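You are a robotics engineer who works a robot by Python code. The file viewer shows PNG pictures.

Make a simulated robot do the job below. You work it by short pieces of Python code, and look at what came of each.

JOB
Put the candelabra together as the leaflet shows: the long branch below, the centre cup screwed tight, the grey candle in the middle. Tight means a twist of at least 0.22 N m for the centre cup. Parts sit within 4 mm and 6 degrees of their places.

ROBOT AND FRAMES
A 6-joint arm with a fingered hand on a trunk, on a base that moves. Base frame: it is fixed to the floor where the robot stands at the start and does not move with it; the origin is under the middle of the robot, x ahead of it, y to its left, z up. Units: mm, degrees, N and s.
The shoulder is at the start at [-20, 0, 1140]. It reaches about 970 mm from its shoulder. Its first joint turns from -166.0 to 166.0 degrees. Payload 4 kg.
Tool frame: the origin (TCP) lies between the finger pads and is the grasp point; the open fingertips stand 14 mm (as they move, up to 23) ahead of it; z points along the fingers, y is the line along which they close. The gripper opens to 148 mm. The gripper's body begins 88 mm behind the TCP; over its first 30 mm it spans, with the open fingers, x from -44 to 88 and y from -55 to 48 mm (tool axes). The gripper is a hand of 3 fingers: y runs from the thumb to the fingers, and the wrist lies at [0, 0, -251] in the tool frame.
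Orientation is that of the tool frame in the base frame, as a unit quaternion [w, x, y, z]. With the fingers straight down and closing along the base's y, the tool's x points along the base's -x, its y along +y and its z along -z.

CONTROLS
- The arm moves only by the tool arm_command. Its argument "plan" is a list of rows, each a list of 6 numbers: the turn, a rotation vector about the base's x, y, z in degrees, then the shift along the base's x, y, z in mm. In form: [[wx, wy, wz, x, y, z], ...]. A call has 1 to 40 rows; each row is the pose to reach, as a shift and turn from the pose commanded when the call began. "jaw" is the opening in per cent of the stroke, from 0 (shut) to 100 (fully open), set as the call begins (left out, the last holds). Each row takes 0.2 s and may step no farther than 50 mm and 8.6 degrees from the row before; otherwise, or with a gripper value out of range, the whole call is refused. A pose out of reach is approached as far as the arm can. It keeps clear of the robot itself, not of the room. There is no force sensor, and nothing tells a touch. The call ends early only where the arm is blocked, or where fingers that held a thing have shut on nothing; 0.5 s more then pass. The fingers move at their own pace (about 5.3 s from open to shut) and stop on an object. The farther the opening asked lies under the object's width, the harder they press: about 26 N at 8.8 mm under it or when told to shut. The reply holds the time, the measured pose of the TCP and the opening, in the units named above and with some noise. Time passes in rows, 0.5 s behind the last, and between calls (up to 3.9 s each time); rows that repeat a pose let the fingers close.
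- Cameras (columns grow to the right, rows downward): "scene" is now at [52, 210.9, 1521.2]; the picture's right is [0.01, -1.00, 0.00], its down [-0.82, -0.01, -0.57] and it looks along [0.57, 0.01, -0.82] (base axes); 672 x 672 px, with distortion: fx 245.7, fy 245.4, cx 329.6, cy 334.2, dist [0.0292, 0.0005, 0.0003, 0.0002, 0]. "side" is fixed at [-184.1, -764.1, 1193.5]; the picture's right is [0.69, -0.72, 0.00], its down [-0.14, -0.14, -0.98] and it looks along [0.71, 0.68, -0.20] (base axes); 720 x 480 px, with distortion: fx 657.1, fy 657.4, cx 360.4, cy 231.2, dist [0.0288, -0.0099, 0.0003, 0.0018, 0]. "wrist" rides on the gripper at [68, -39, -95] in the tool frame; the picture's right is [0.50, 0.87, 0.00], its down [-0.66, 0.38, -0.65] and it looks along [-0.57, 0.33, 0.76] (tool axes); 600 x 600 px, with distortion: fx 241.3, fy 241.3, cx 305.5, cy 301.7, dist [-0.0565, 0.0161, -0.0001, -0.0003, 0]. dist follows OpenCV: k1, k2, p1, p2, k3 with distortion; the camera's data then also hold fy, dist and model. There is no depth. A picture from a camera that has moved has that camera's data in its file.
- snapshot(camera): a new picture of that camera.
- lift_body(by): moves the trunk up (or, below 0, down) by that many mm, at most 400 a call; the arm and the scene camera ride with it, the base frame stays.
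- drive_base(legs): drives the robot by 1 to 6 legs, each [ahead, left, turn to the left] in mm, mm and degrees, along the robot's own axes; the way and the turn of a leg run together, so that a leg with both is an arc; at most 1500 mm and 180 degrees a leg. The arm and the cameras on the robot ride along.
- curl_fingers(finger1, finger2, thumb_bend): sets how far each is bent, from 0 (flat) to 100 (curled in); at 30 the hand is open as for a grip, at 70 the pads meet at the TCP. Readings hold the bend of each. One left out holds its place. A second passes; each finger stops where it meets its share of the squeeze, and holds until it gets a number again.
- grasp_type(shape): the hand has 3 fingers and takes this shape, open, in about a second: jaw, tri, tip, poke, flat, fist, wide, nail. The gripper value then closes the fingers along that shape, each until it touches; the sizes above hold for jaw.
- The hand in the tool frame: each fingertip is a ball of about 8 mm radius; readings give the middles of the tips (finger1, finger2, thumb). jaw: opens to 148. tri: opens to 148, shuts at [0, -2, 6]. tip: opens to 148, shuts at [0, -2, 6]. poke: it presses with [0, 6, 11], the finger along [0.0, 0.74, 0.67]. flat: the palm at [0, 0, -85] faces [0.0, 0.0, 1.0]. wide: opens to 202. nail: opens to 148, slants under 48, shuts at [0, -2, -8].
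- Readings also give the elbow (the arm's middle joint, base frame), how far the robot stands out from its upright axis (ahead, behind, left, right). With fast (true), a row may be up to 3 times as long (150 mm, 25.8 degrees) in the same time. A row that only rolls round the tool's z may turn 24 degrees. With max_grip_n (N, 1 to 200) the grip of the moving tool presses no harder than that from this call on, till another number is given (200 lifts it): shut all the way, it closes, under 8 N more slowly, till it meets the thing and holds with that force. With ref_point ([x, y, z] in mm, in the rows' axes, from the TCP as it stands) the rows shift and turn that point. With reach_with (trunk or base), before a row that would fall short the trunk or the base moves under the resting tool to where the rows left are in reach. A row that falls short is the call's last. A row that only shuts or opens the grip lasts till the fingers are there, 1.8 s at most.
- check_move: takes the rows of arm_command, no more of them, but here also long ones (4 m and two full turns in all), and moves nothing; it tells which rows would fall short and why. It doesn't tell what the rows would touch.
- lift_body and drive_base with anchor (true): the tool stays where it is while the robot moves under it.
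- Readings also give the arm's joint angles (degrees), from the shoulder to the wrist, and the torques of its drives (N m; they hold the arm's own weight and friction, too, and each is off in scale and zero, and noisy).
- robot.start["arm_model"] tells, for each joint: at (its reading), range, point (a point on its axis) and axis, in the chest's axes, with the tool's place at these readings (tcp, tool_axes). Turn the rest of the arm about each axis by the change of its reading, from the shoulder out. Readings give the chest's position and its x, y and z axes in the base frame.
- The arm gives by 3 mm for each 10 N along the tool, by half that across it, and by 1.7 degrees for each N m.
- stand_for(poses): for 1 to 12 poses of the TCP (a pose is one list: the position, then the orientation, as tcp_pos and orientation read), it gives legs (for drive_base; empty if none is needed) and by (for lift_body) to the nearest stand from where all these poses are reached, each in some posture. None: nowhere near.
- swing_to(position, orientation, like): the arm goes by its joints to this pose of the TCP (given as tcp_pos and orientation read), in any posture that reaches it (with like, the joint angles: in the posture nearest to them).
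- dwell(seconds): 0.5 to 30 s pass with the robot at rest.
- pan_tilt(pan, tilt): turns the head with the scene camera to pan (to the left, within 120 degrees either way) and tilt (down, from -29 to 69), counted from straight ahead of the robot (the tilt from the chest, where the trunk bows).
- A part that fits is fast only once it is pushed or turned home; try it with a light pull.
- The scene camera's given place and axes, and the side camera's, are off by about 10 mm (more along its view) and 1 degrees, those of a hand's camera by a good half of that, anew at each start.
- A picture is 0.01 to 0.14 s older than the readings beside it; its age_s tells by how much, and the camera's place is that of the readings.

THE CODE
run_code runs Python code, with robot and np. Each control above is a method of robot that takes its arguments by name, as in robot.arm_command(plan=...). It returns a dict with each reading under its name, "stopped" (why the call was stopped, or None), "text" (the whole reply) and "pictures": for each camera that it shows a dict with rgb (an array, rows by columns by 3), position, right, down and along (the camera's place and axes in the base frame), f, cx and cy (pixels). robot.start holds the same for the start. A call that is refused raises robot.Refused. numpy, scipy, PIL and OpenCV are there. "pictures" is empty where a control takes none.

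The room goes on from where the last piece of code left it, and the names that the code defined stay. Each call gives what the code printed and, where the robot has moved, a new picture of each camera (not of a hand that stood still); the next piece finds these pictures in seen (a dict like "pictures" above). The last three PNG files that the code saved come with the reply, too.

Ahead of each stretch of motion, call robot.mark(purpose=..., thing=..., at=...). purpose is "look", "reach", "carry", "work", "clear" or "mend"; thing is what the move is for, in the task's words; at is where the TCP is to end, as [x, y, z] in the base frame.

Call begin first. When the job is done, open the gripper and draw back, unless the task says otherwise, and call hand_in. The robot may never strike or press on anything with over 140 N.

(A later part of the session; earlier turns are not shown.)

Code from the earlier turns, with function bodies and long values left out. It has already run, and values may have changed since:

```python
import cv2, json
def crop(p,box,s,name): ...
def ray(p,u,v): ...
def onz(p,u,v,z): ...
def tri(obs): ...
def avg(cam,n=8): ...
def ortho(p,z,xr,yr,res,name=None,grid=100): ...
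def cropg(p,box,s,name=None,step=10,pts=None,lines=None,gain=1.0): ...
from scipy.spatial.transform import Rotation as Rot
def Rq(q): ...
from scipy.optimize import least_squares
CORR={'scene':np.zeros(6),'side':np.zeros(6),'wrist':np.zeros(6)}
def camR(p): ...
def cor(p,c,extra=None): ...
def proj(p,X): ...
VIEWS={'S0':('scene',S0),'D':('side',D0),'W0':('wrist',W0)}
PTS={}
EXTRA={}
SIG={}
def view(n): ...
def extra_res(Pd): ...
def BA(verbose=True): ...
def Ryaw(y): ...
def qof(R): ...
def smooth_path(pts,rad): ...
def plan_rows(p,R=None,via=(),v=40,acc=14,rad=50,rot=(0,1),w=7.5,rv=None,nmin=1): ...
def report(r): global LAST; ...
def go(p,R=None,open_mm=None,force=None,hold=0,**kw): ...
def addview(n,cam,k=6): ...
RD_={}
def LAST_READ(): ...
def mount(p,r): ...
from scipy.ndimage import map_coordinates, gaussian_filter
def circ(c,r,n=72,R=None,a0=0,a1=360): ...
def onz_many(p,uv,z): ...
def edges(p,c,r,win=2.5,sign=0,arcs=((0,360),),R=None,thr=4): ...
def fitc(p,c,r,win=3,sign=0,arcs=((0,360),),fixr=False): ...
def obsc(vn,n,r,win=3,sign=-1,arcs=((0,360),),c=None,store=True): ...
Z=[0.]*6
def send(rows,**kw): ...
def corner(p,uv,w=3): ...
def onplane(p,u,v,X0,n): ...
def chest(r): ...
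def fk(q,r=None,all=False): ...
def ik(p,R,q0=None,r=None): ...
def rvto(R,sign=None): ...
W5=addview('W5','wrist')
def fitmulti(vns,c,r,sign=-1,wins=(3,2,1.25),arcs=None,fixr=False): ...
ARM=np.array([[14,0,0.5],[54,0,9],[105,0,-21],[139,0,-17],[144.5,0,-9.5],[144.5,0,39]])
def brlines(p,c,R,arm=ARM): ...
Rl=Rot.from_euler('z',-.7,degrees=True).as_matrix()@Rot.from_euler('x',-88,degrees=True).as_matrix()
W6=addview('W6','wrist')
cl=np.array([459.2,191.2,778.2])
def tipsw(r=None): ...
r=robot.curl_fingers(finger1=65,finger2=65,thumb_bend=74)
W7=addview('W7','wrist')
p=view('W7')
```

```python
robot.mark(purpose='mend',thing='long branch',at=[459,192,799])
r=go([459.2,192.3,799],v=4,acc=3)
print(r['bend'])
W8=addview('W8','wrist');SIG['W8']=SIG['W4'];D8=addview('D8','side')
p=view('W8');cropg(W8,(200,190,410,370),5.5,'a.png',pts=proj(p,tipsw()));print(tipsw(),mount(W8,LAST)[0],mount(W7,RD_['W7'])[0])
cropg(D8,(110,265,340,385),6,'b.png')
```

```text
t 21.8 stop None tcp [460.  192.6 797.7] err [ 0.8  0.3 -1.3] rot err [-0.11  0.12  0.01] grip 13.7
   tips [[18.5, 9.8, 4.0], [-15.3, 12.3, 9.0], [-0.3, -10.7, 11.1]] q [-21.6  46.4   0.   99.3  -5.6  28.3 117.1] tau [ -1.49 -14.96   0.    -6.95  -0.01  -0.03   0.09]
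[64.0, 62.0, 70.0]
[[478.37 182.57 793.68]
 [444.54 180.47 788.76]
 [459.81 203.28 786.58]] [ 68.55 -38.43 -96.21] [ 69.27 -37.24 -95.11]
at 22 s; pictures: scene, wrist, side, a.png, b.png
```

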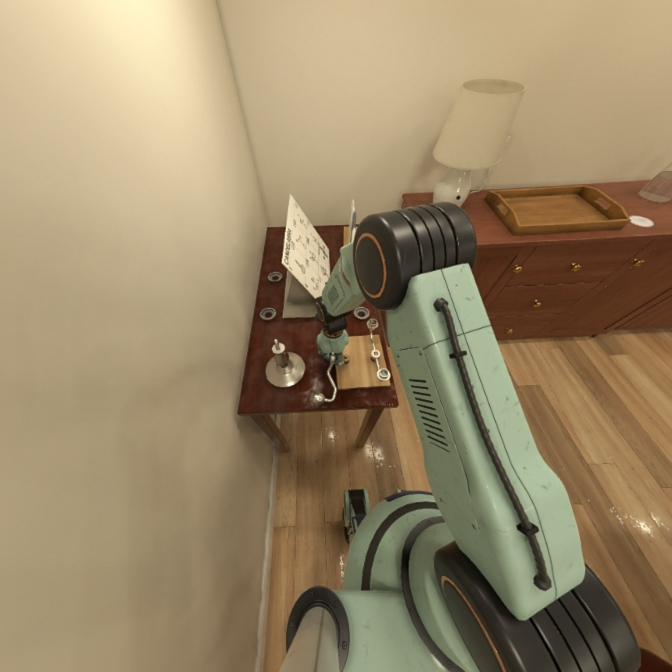

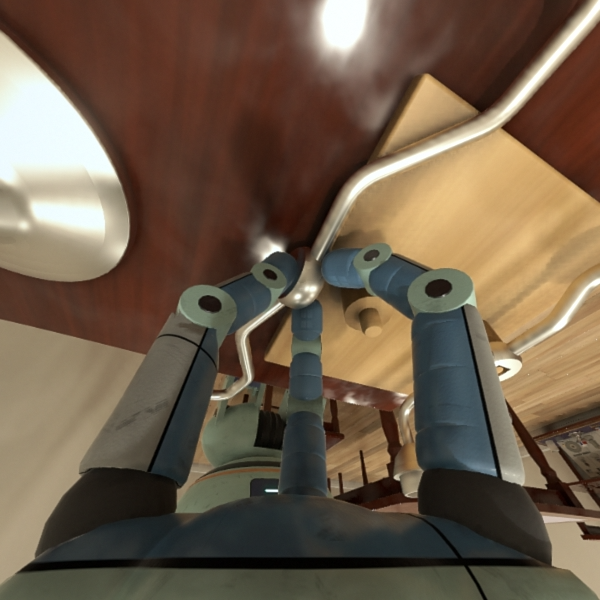

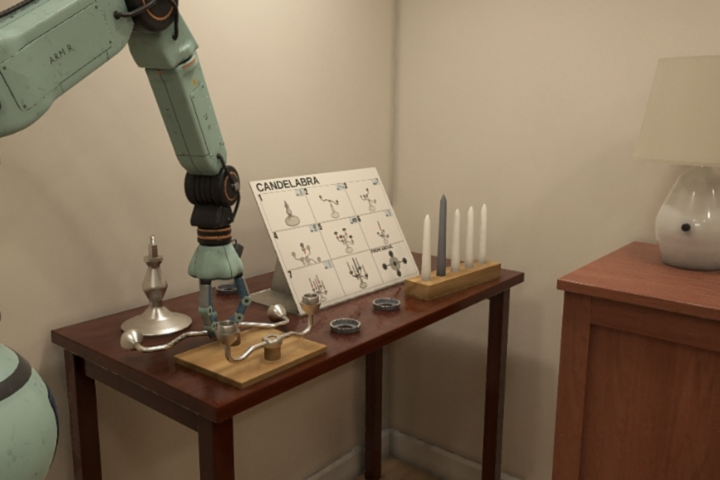

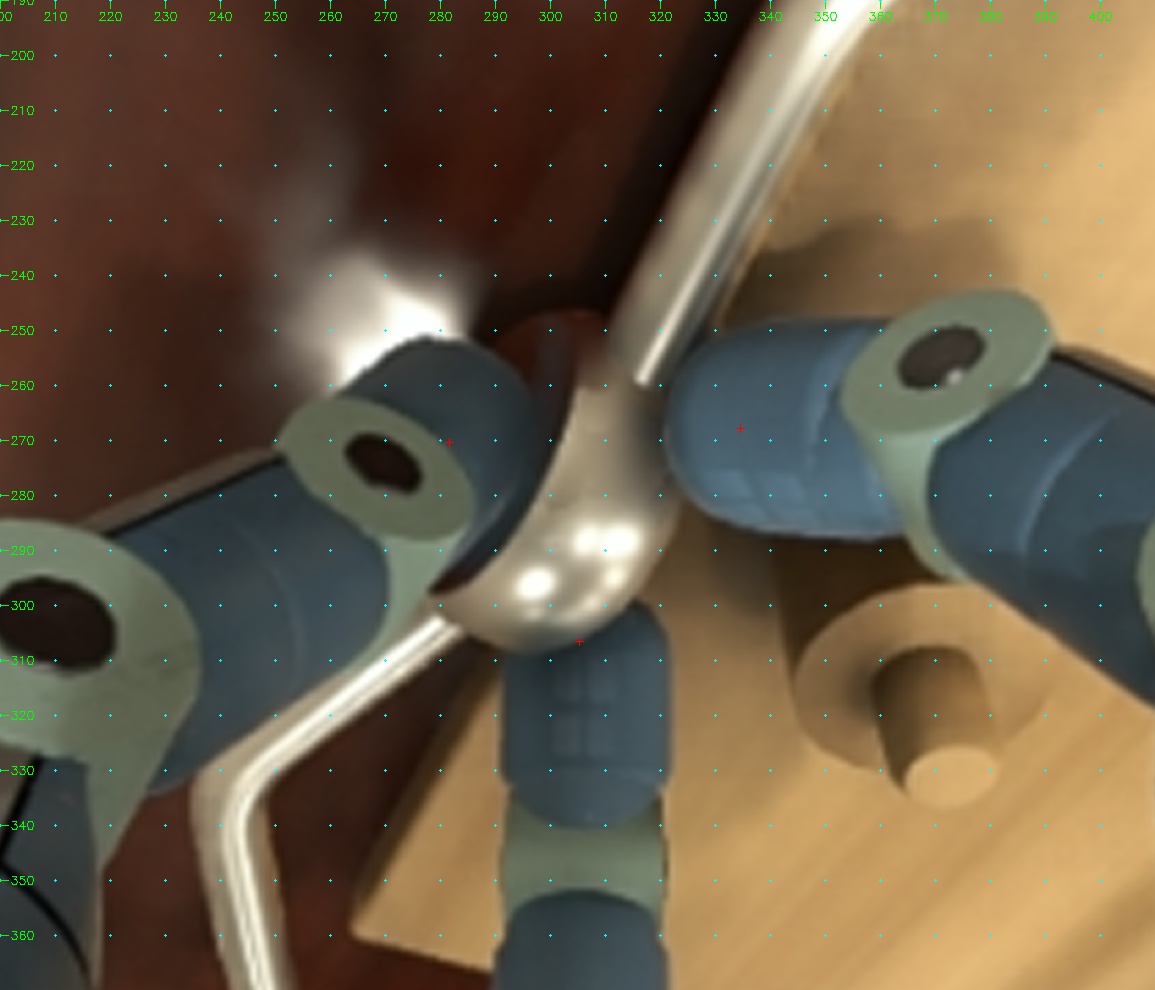

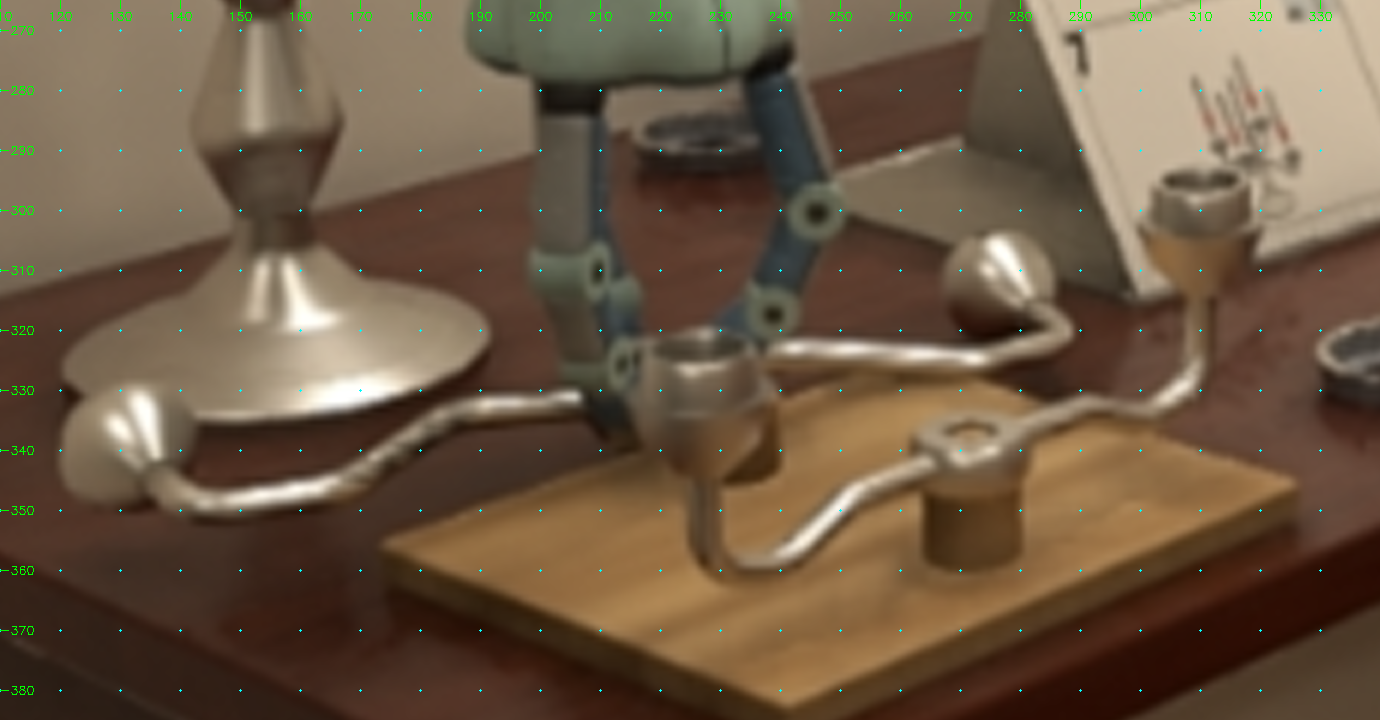

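```python
robot.mark(purpose='mend',thing='long branch',at=[459,191,785])
r=go([459.0,192.3,789],v=6,acc=5)
r=go([459.0,190.5,784.5],v=3,acc=3,open_mm=15.5,force=16,hold=2)
print(r['bend'])
W8=addview('W8','wrist');SIG['W8']=SIG['W4'];D8=addview('D8','side')
p=view('W8');cropg(W8,(200,190,410,370),5.5,'a.png',pts=proj(p,tipsw()));print(tipsw(),mount(W8,LAST)[0])
```

```text
t 22.7 stop None tcp [460.4 192.6 791. ] err [1.4 0.3 2. ] rot err [-0.11  0.12  0.01] grip 13.6
   tips [[18.5, 9.8, 4.0], [-15.3, 12.3, 9.0], [-0.3, -10.7, 11.1]] q [-21.6  47.5   0.   98.8  -5.7  27.6 117.2] tau [ -1.17 -13.61   0.28  -5.81   0.24   0.07   0.01]
t 24.0 stop None tcp [460.7 191.2 787.6] err [1.7 0.7 3.1] rot err [-0.11  0.12  0.01] grip 11.8
   tips [[14.1, 9.3, 3.5], [-17.2, 12.8, 6.0], [-0.1, -16.7, 9.8]] q [-21.4  48.    0.   98.6  -5.6  27.4 116.9] tau [ -0.84 -11.08  -0.07  -2.3    0.17   0.58  -0.09]
[65.0, 63.0, 69.0]
[[474.68 181.72 784.09]
 [443.34 178.6  781.66]
 [460.78 207.88 777.77]] [ 67.5  -38.96 -93.4 ]
at 24 s; pictures: scene, wrist, side, a.png
```

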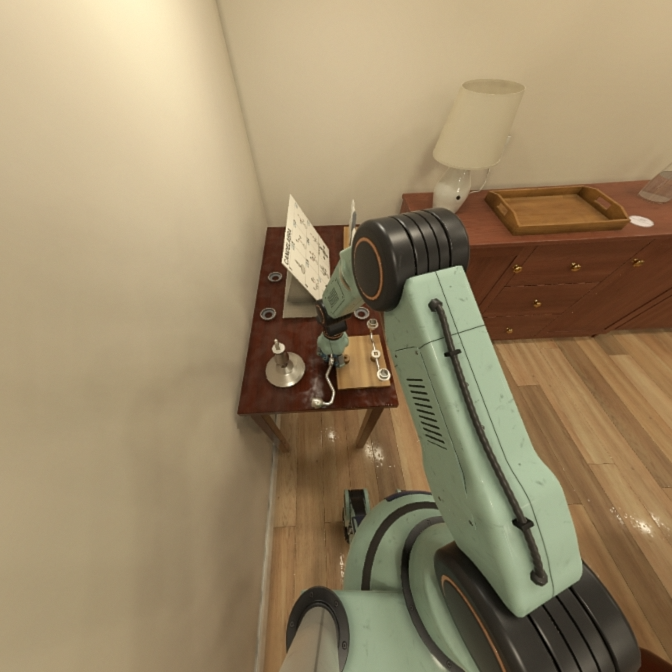

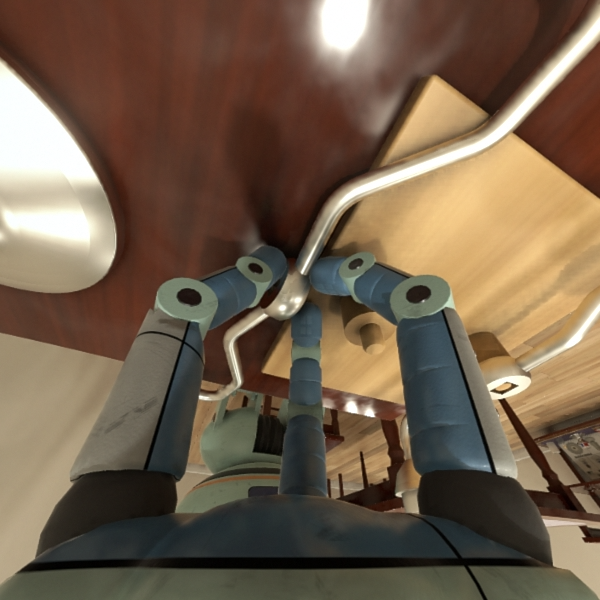

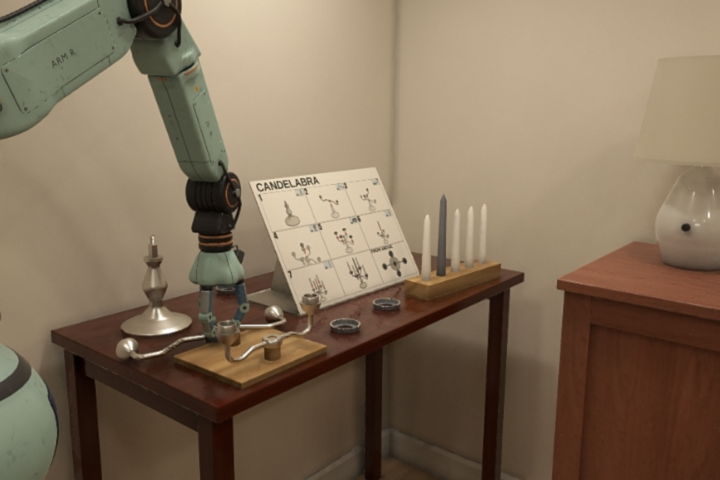

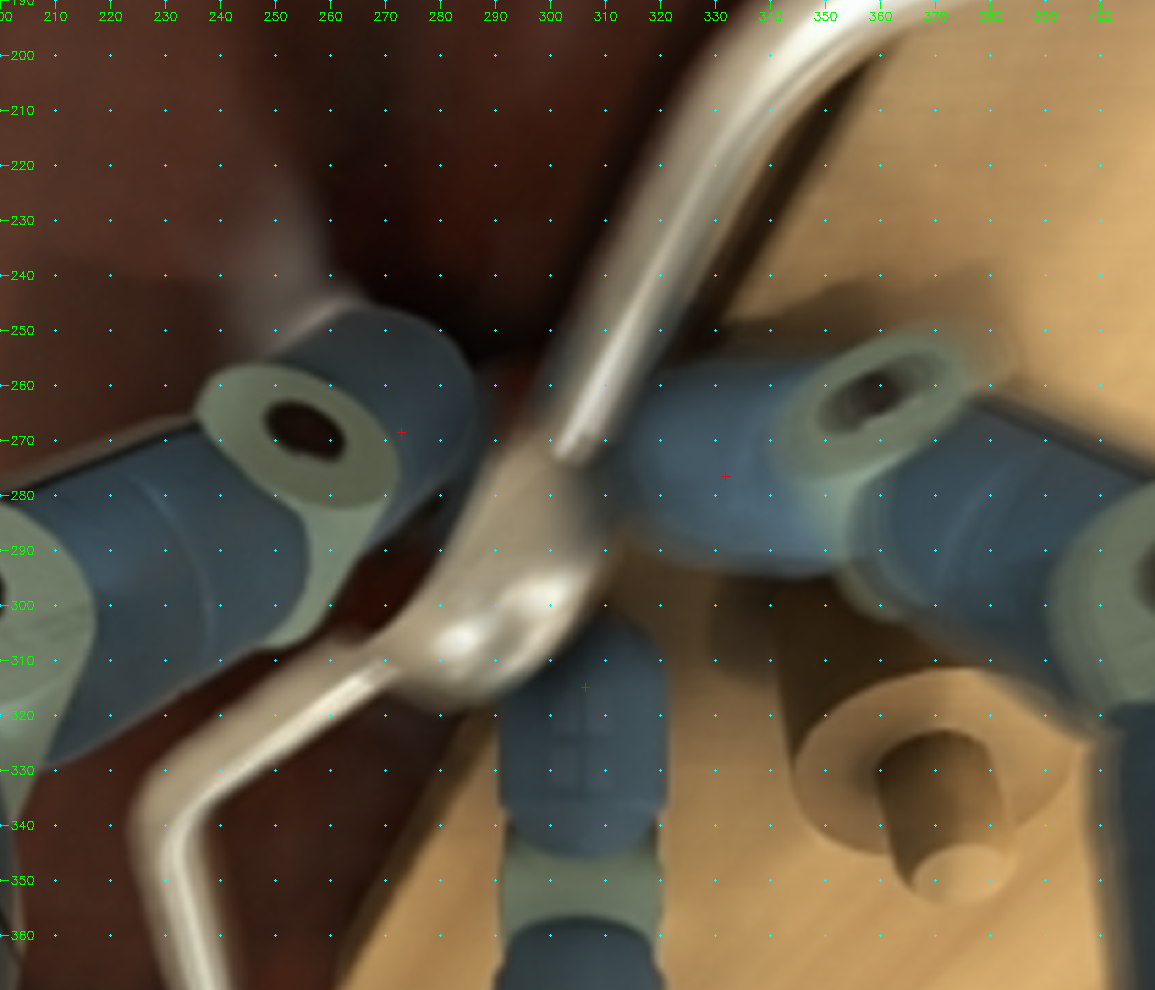

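```python
W8=addview('W8','wrist');D8=addview('D8','side');S8=addview('S8','scene')
def pnp(vn,obs,sig=[.3,.3,.3,2,2,2]):
    k,p=VIEWS[vn]
    f=lambda e:np.r_[((proj(cor(p,CORR[k],e),[PTS[n] for n in obs])-np.array(list(obs.values())))/.4).ravel(),e/sig]
    s=least_squares(f,np.zeros(6));EXTRA[vn]=s.x;print('pnp',vn,s.x,(s.fun[:-6]*.4).round(1))
for vn in ('W6','W7','W8'):
    p=view(vn);o={}
    o['bFL']=corner(VIEWS[vn][1],proj(p,PTS['bFL'])[0],6)
    c,r_,e,E=fitc(p,PTS['peg'],4.5,4,0);o['peg']=proj(p,c)[0];print(r_,e)
    pnp(vn,o)
    print(fitc(view(vn),[*PTS['peg'][:2],793.4],13.5,2,-1,((0,110),))[:3])
p=view('W8');cropg(W8,(200,190,410,370),5.5,'a.png',pts=proj(p,tipsw()),lines=brlines(p,cl,Rl))
cropg(D8,(110,265,340,385),6,'b.png',pts=proj(view('D8'),tipsw()))
cropg(S8,(255,300,400,420),8,'c.png')
```

```text
4.539520236277348 0.07213731627442987
pnp W6 [ 0.01 -0.07 -0.02  0.92  0.05 -0.46] [ 0.  0. -0. -0.]
(array([461.06, 148.66, 793.4 ]), np.float64(13.937517358809197), np.float64(0.04152670232144562))
4.659987635958384 0.08079627248284016
pnp W7 [ 0.08 -0.03 -0.09 -0.52  1.44 -1.23] [ 0.  0. -0. -0.]
(array([460.92, 148.78, 793.4 ]), np.float64(13.914126151491256), np.float64(0.054830287025142255))
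4.559983919607294 0.062203237334283124
pnp W8 [ 0.   -0.09 -0.06  1.02  0.39  0.19] [ 0. -0. -0. -0.]
(array([461.09, 149.19, 793.4 ]), np.float64(13.539302586419371), np.float64(0.05103248455566067))
at 24 s; pictures: a.png, b.png, c.png
```

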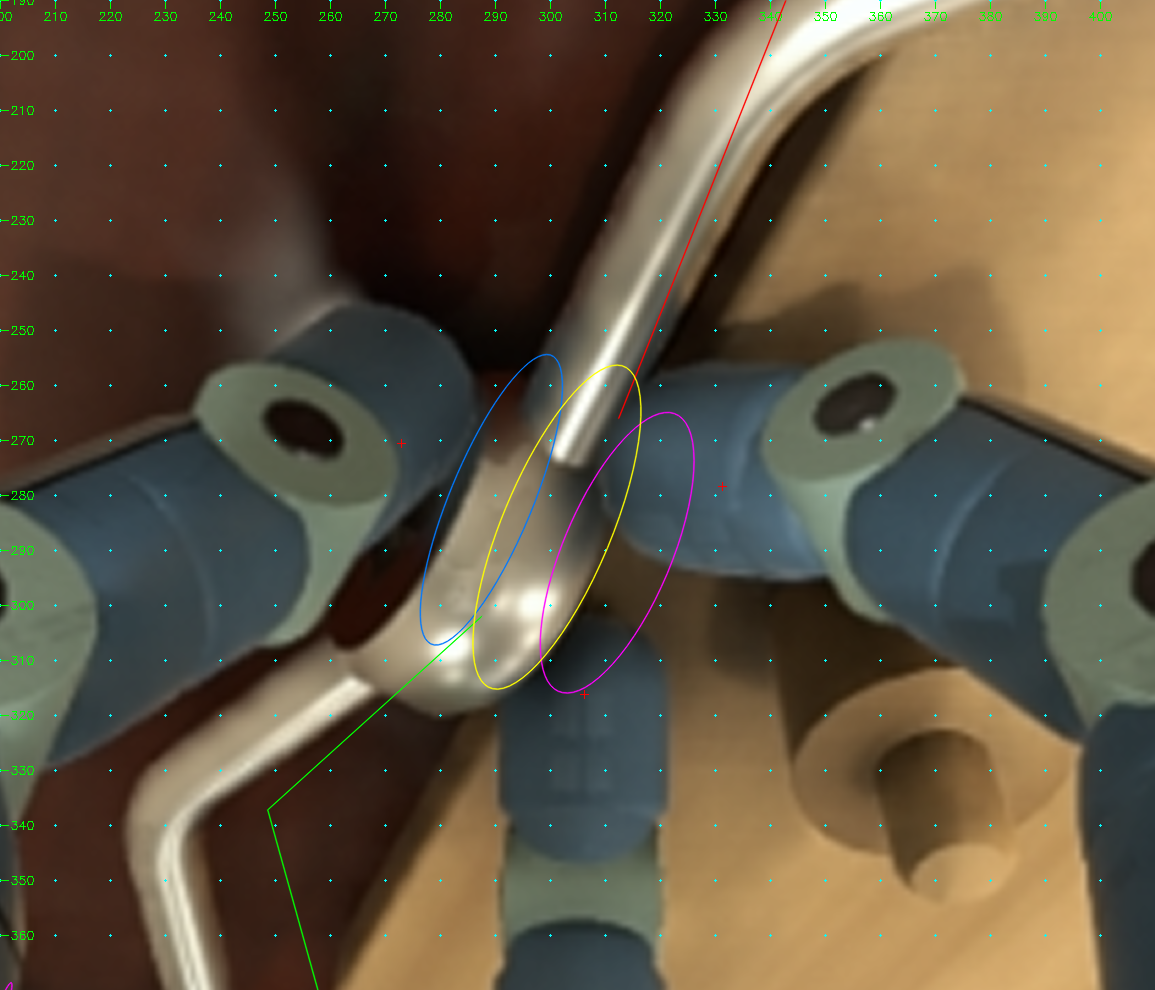

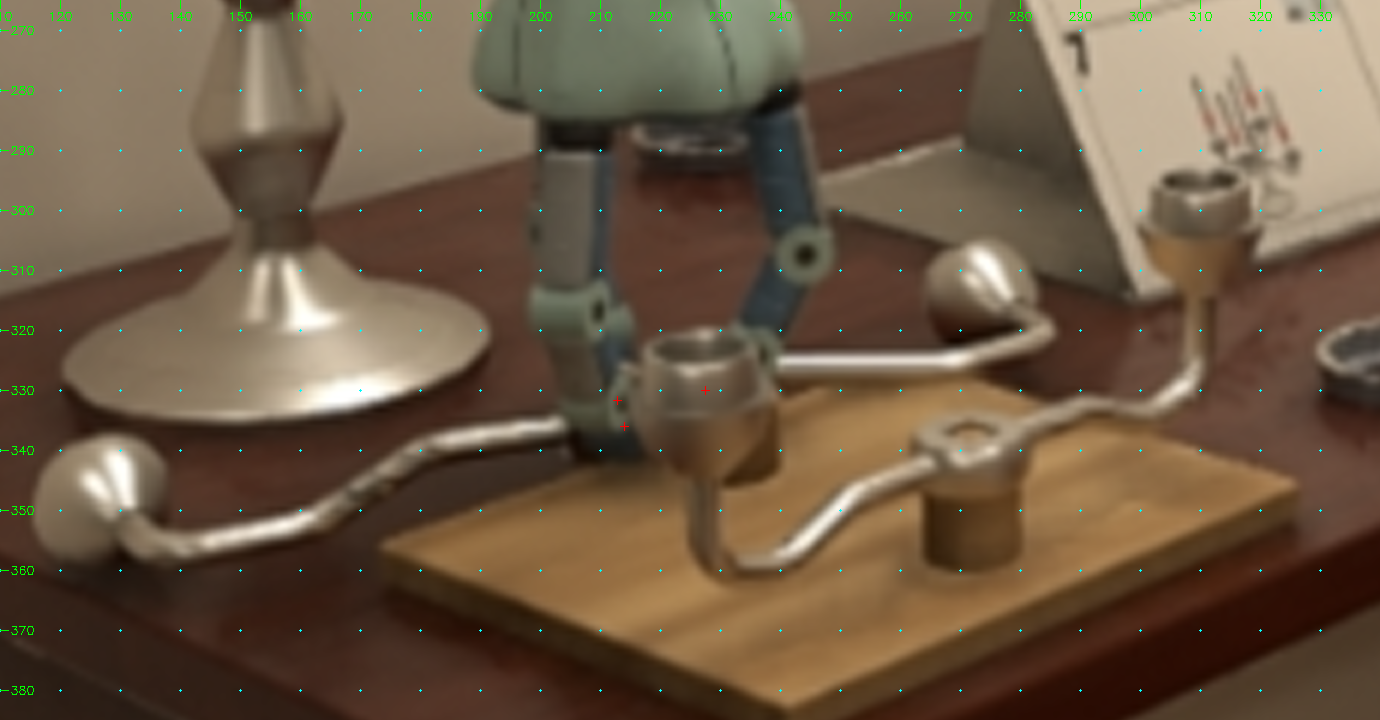

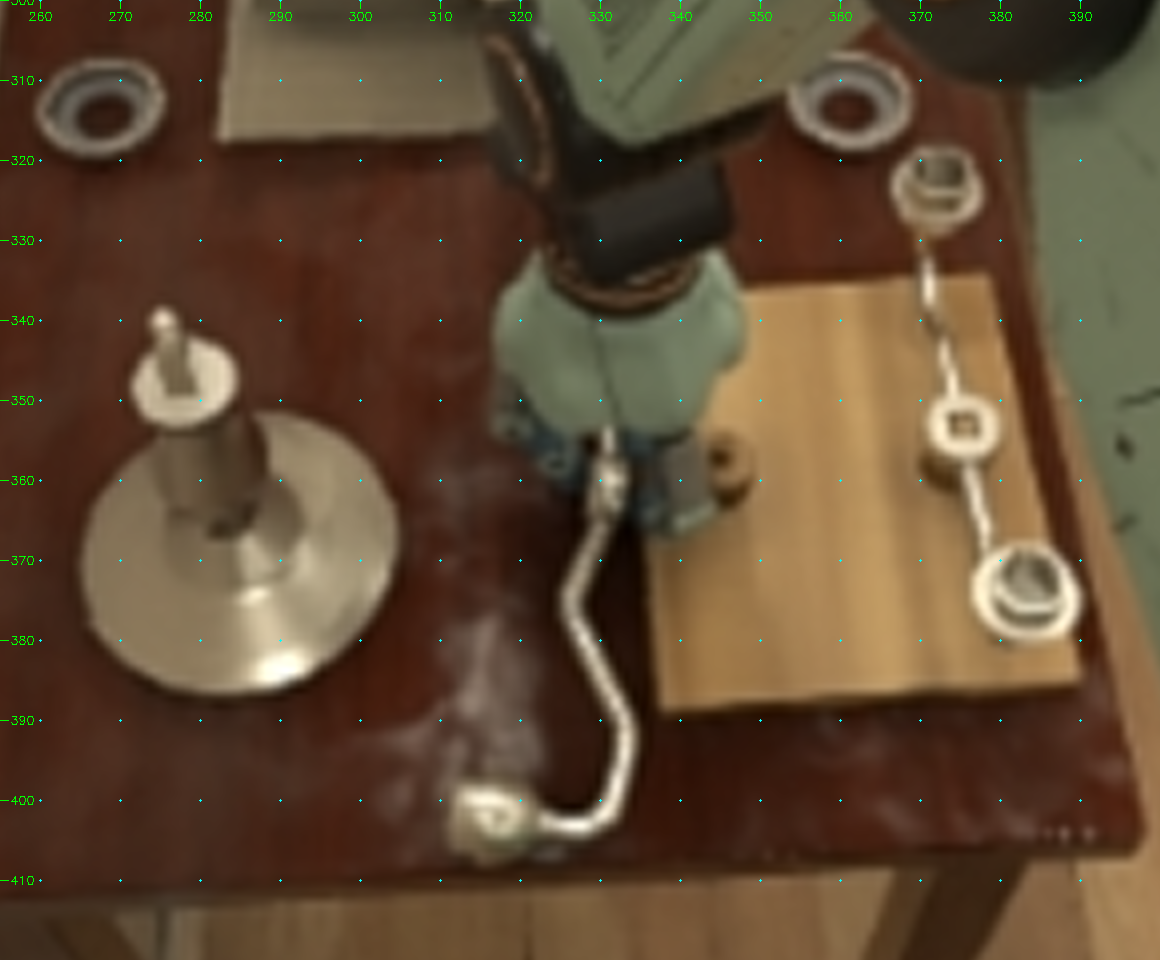

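```python
robot.mark(purpose='mend',thing='long branch',at=[472,213,789])
r=go([473,213,789],via=[[459,190.5,789.5]],rad=3,v=7,acc=3)
print(r['bend'])
W8=addview('W8','wrist');
p=view('W8');cropg(W8,(200,190,410,370),5.5,'a.png',pts=proj(p,tipsw()));print(tipsw(),mount(W8,LAST)[0])
```

```text
t 26.2 stop None tcp [472.6 212.6 787.1] err [-0.4 -0.4 -1.9] rot err [-0.11  0.12  0.01] grip 8.5
   tips [[12.6, 6.8, 3.7], [-18.7, 12.7, 7.7], [-0.1, -16.7, 9.8]] q [-23.1  49.7   0.   93.9  -5.5  30.5 118.4] tau [ -2.74 -15.37   0.34  -6.67   0.3   -0.12   0.02]
[68.0, 61.0, 69.0]
[[485.11 205.64 783.39]
 [453.73 200.11 779.46]
 [472.68 229.28 777.27]] [ 67.89 -38.33 -94.66]
at 27 s; pictures: scene, wrist, side, a.png
```

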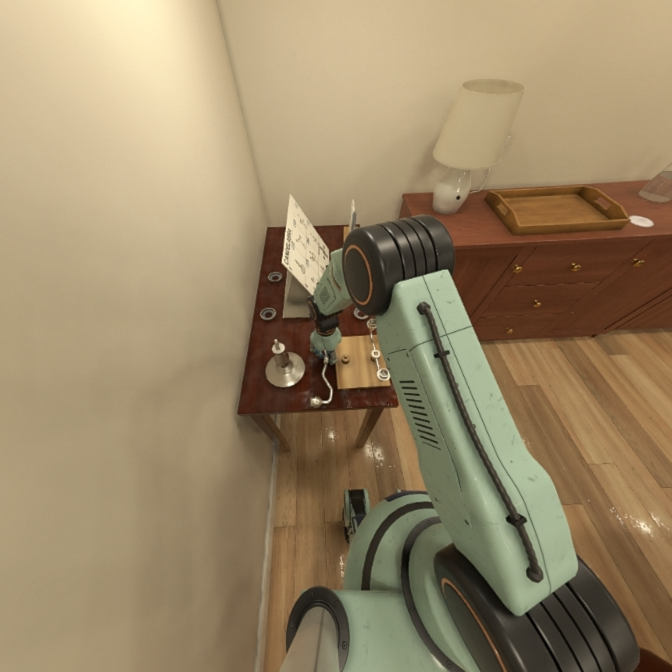

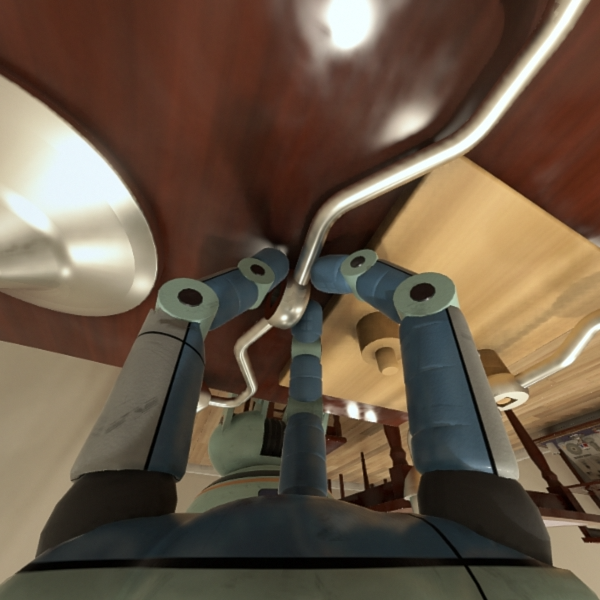

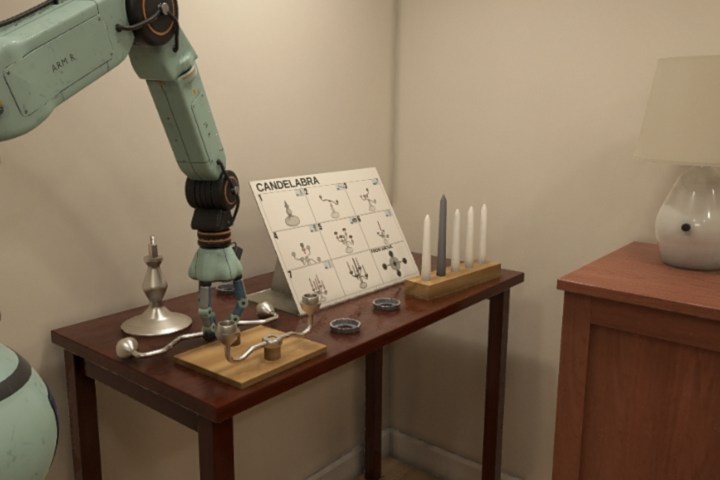

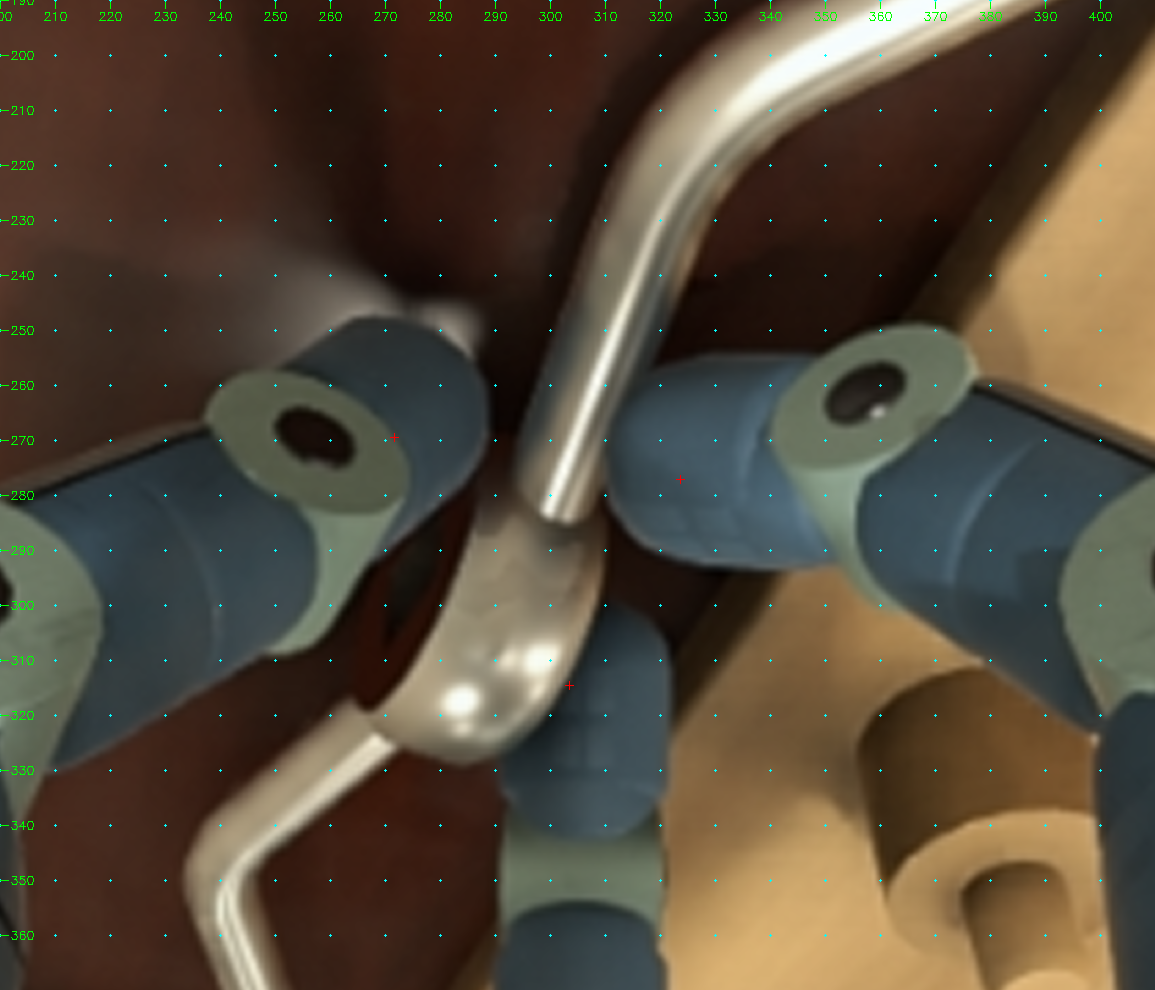

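```python
D8=addview('D8','side');S8=addview('S8','scene');EXTRA['W8']=np.zeros(6)
def fingermask(p):
    g=p['rgb'].astype(int);m=((g[...,2]>g[...,0]+6)|(g[...,1]>g[...,0]+3))&(g.min(2)<190)
    m=cv2.morphologyEx(m.astype(np.uint8),cv2.MORPH_OPEN,np.ones((3,3),np.uint8));return cv2.dilate(m,np.ones((5,5),np.uint8))>0
def search(p,uv,nn,win,mask=None,thr=4,sign=None):
    g=p['rgb'].astype(float);s=np.arange(-win-.5,win+.51,0.25);Q=uv[:,None,:]+s[None,:,None]*nn[:,None,:]
    I=np.stack([map_coordinates(g[...,k],[Q[...,1],Q[...,0]],order=1,mode='nearest') for k in range(3)],-1)
    I=np.log(I+25)*100
    dI=I[:,4:]-I[:,:-4];ss=s[2:-2];m=np.linalg.norm(dI,axis=2)/1.732
    if sign is not None: m=np.where(sign[:,None]==0,m,sign[:,None]*dI.mean(2))
    j=m.argmax(1);mx=m.max(1);w=np.clip(m-.5*mx[:,None],0,None)*(np.abs(np.arange(len(ss))[None]-j[:,None])<=3)
    off=(w@ss)/np.maximum(w.sum(1),1e-9)
    ok=(j>0)&(j<len(ss)-1)&(mx>thr)&(uv[:,0]>2)&(uv[:,1]>2)&(uv[:,0]<g.shape[1]-3)&(uv[:,1]<g.shape[0]-3)
    if mask is not None:
        ii=np.clip(np.round(uv).astype(int),0,[g.shape[1]-1,g.shape[0]-1]);ok&=~mask[ii[:,1],ii[:,0]]
    return uv+off[:,None]*nn,ok
def rodsamples(cam,a,b,ra,rb,n):
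    t=np.linspace(0.1,0.9,n)[:,None];C=a+(b-a)*t;d=(b-a)/np.linalg.norm(b-a)
    N=np.cross(d,C-cam);N/=np.linalg.norm(N,axis=1)[:,None];r=ra+(rb-ra)*t
    return np.r_[C+r*N,C-r*N],np.tile(d,(2*n,1))
def circsamples(c,r,n=24,a0=0,a1=360):
    t=np.radians(np.linspace(a0,a1,n,endpoint=False));return np.array(c)+r*np.c_[np.cos(t),np.sin(t),0*t],np.c_[-np.sin(t),np.cos(t),0*t]
def brsamples(cam,arm,rr=4):
    o=[]
    for s in (1,-1):
        A=arm*[s,1,1]
        for i in range(len(A)-3):o.append(rodsamples(cam,A[i],A[i+1],rr,rr,10))
        top=A[-1];z=np.array([0,0,1.])
        o.append(rodsamples(cam,A[-2],top-35*z,rr,rr,4));o.append(rodsamples(cam,top-12*z,top,13.8,13.8,3))
        az=np.degrees(np.arctan2(*(cam-top)[1::-1]))
        if cam[2]>top[2]: o.append(circsamples(top,13.8,24))
        else: o.append(circsamples(top,13.8,24,az-90,az+90))
    o.append(circsamples([0,0,7 if cam[2]>0 else -7],15,40));o.append(rodsamples(cam,np.array([0,0,-4.]),np.array([0,0,4.]),17,17,4))
    return np.concatenate([a for a,b in o]),np.concatenate([b for a,b in o])
def fitpose(vns,c,R,fn,wins=(5,3,2,1.5,1.25),par=None,psig=3,free=np.ones(6),quiet=False):
    c=np.array(c,float);par=np.zeros(0) if par is None else np.array(par,float);par0=par.copy()
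    ps={v:view(v) for v in vns};ms={v:fingermask(ps[v]) for v in vns}
    for w in wins:
        data={}
        for v,p in ps.items():
            cam=R.T@(p['position']-c);X,T=fn(cam,par);uv=proj(p,c+X@R.T);t=proj(p,c+(X+.2*T)@R.T)-uv;t/=np.linalg.norm(t,axis=1)[:,None]+1e-12;nn=np.c_[t[:,1],-t[:,0]]
            E,ok=search(p,uv,nn,w if v[0]=='W' else max(1.25,w*.5),ms[v]);d=c+X@R.T-p['position'];ok&=d@p['along']>.45*np.linalg.norm(d,axis=1)
            data[v]=(cam,E,nn,ok)
        def f(x,rep=False):
            R2=Rot.from_rotvec(x[:3]*free[:3],degrees=True).as_matrix()@R;o={}
            for v,(cam,E,nn,ok) in data.items():
                X,_=fn(cam,x[6:]);o[v]=((proj(ps[v],c+x[3:6]*free[3:]+X@R2.T)-E)*nn).sum(1)[ok]
            return o if rep else np.r_[np.concatenate(list(o.values())),x[:6]*.02,(x[6:]-par0)*.5/psig]
        x=least_squares(f,np.r_[np.zeros(6),par],loss='cauchy',f_scale=max(.4,w/4)).x
        o=f(x,True);R=Rot.from_rotvec(x[:3]*free[:3],degrees=True).as_matrix()@R;c=c+x[3:6]*free[3:];par=x[6:]
    if not quiet:print('pose',c,'zyx',Rot.from_matrix(R).as_euler('ZYX',degrees=True),par,{v:(len(e),round(float(np.median(np.abs(e))),2)) for v,e in o.items() if len(e)})
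    return c,R,par
def armof(a): return np.array([[14,0,a[0]],[a[1],0,a[2]],[a[3],0,a[4]],[a[6]-6,0,a[5]],[a[6],0,a[5]+7.5],[a[6],0,a[7]]])
fnL=lambda cam,a:brsamples(cam,armof(a),a[8])
c_,R_,aL=fitpose(['W4','W5','W6','D4','S4'],cl,Rl,fnL,par=[.5,54,9,105,-21,-17,145,39,4])
ARM=armof(aL);fL=lambda cam,a:brsamples(cam,ARM,aL[8])
p=view('W8');hp=onz(p,327,209,779);hn=onz(p,239,350,779);print(hp,hn)
yw=np.degrees(np.arctan2(*(hp-hn)[1::-1]));R1=Rot.from_euler('ZYX',[yw,0,-87],degrees=True).as_matrix();c1=(hp+hn)/2-9*R1[:,2]
c1,R1,_=fitpose(['W8','D8','S8'],c1,R1,fL)
cropg(W8,(170,0,600,440),2.7,'a.png',lines=brlines(p,c1,R1,ARM),step=20)
cropg(D8,(110,265,340,385),6,'b.png',lines=brlines(view('D8'),c1,R1,ARM))
```

```text
pose [459.69 192.34 777.21] zyx [ -1.05  -0.04 -87.66] [ -0.87  54.79   8.27 107.84 -22.67 -19.85 145.81  39.16   4.46] {'W4': (145, 0.3), 'W5': (155, 0.32), 'W6': (139, 0.25), 'D4': (161, 0.31), 'S4': (176, 0.37)}
[512.69 220.96 779.  ] [400.17 222.23 779.  ]
pose [457.68 214.01 778.1 ] zyx [ -1.32  -0.24 -87.36] [] {'W8': (128, 0.42), 'D8': (161, 0.35), 'S8': (171, 0.25)}
at 30 s; pictures: a.png, b.png
```

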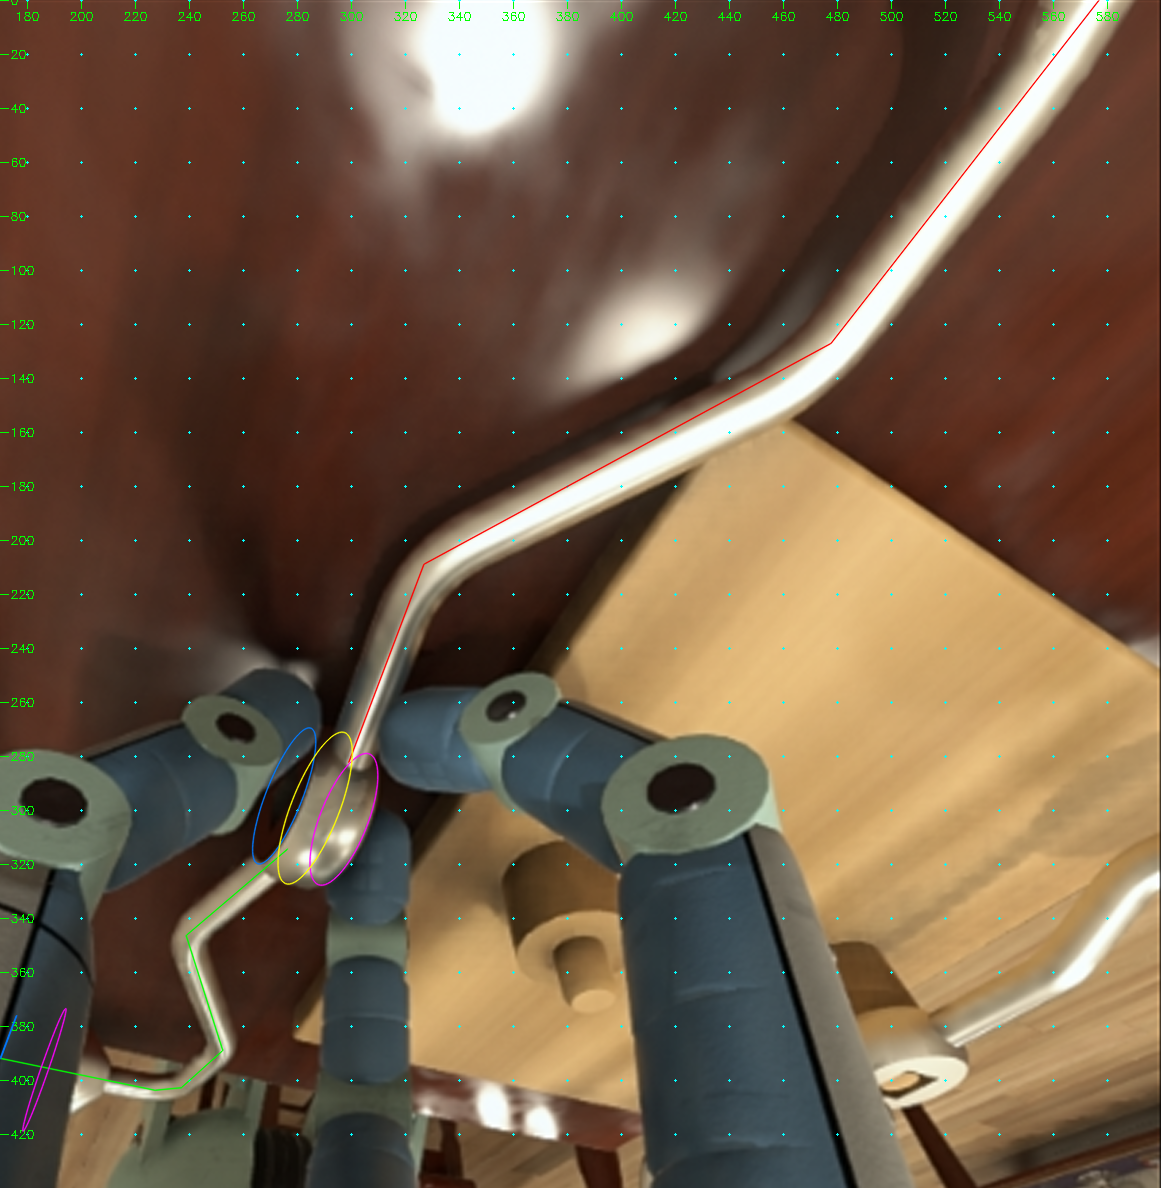

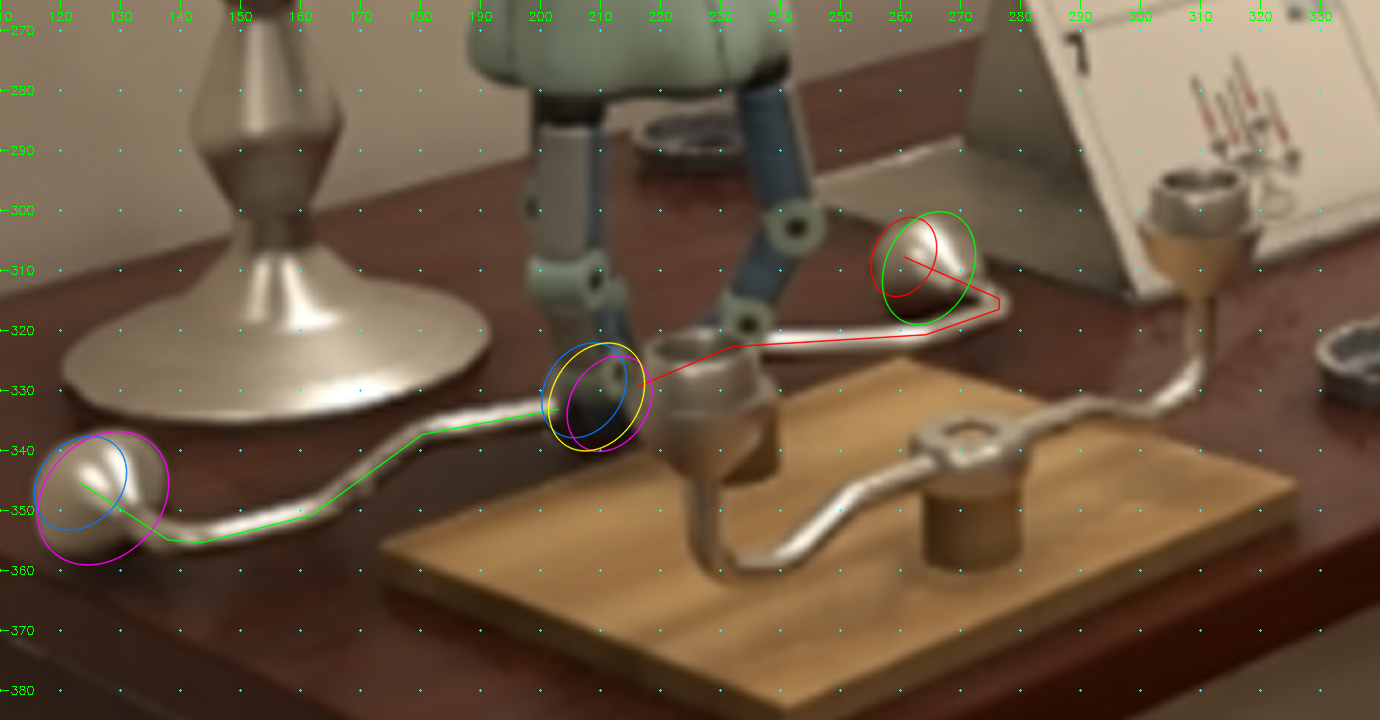

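```python
robot.mark(purpose='mend',thing='long branch',at=[457,208,784])
rows=[Z]*3+plan_rows([456.8,208.3,783.3],Ryaw(-181.3),v=7,acc=4)
r=send(rows,jaw=46/1.48);print(r['bend'])
W9=addview('W9','wrist');D9=addview('D9','side');S9=addview('S9','scene')
c1,R1,_=fitpose(['W9','D9','S9'],c1,R1,fL)
p=view('W9');cropg(W9,(200,190,410,370),5.5,'a.png',pts=proj(p,tipsw()),lines=brlines(p,c1,R1,ARM));print(tipsw(),mount(W9,LAST)[0])
```

```text
t 32.2 stop None tcp [457.5 207.6 782.9] err [ 0.7 -0.7 -0.4] rot err [-0.23  0.    0.15] grip 45.1
   tips [[26.6, 14.8, 5.8], [-26.6, 14.9, 6.2], [-0.5, -30.6, 5.2]] q [-23.2  48.8   0.   97.7  -6.   27.5 119.6] tau [ -1.28 -13.76  -0.18  -6.06   0.16   0.06  -0.05]
[58.0, 58.0, 58.0]
pose [457.14 214.47 777.56] zyx [ -1.42  -0.14 -87.8 ] [] {'W9': (143, 0.27), 'D9': (155, 0.36), 'S9': (172, 0.45)}
[[483.8  192.25 777.16]
 [430.61 193.21 776.76]
 [457.61 238.18 777.58]] [ 66.92 -39.27 -93.66]
at 32 s; pictures: scene, wrist, side, a.png
```

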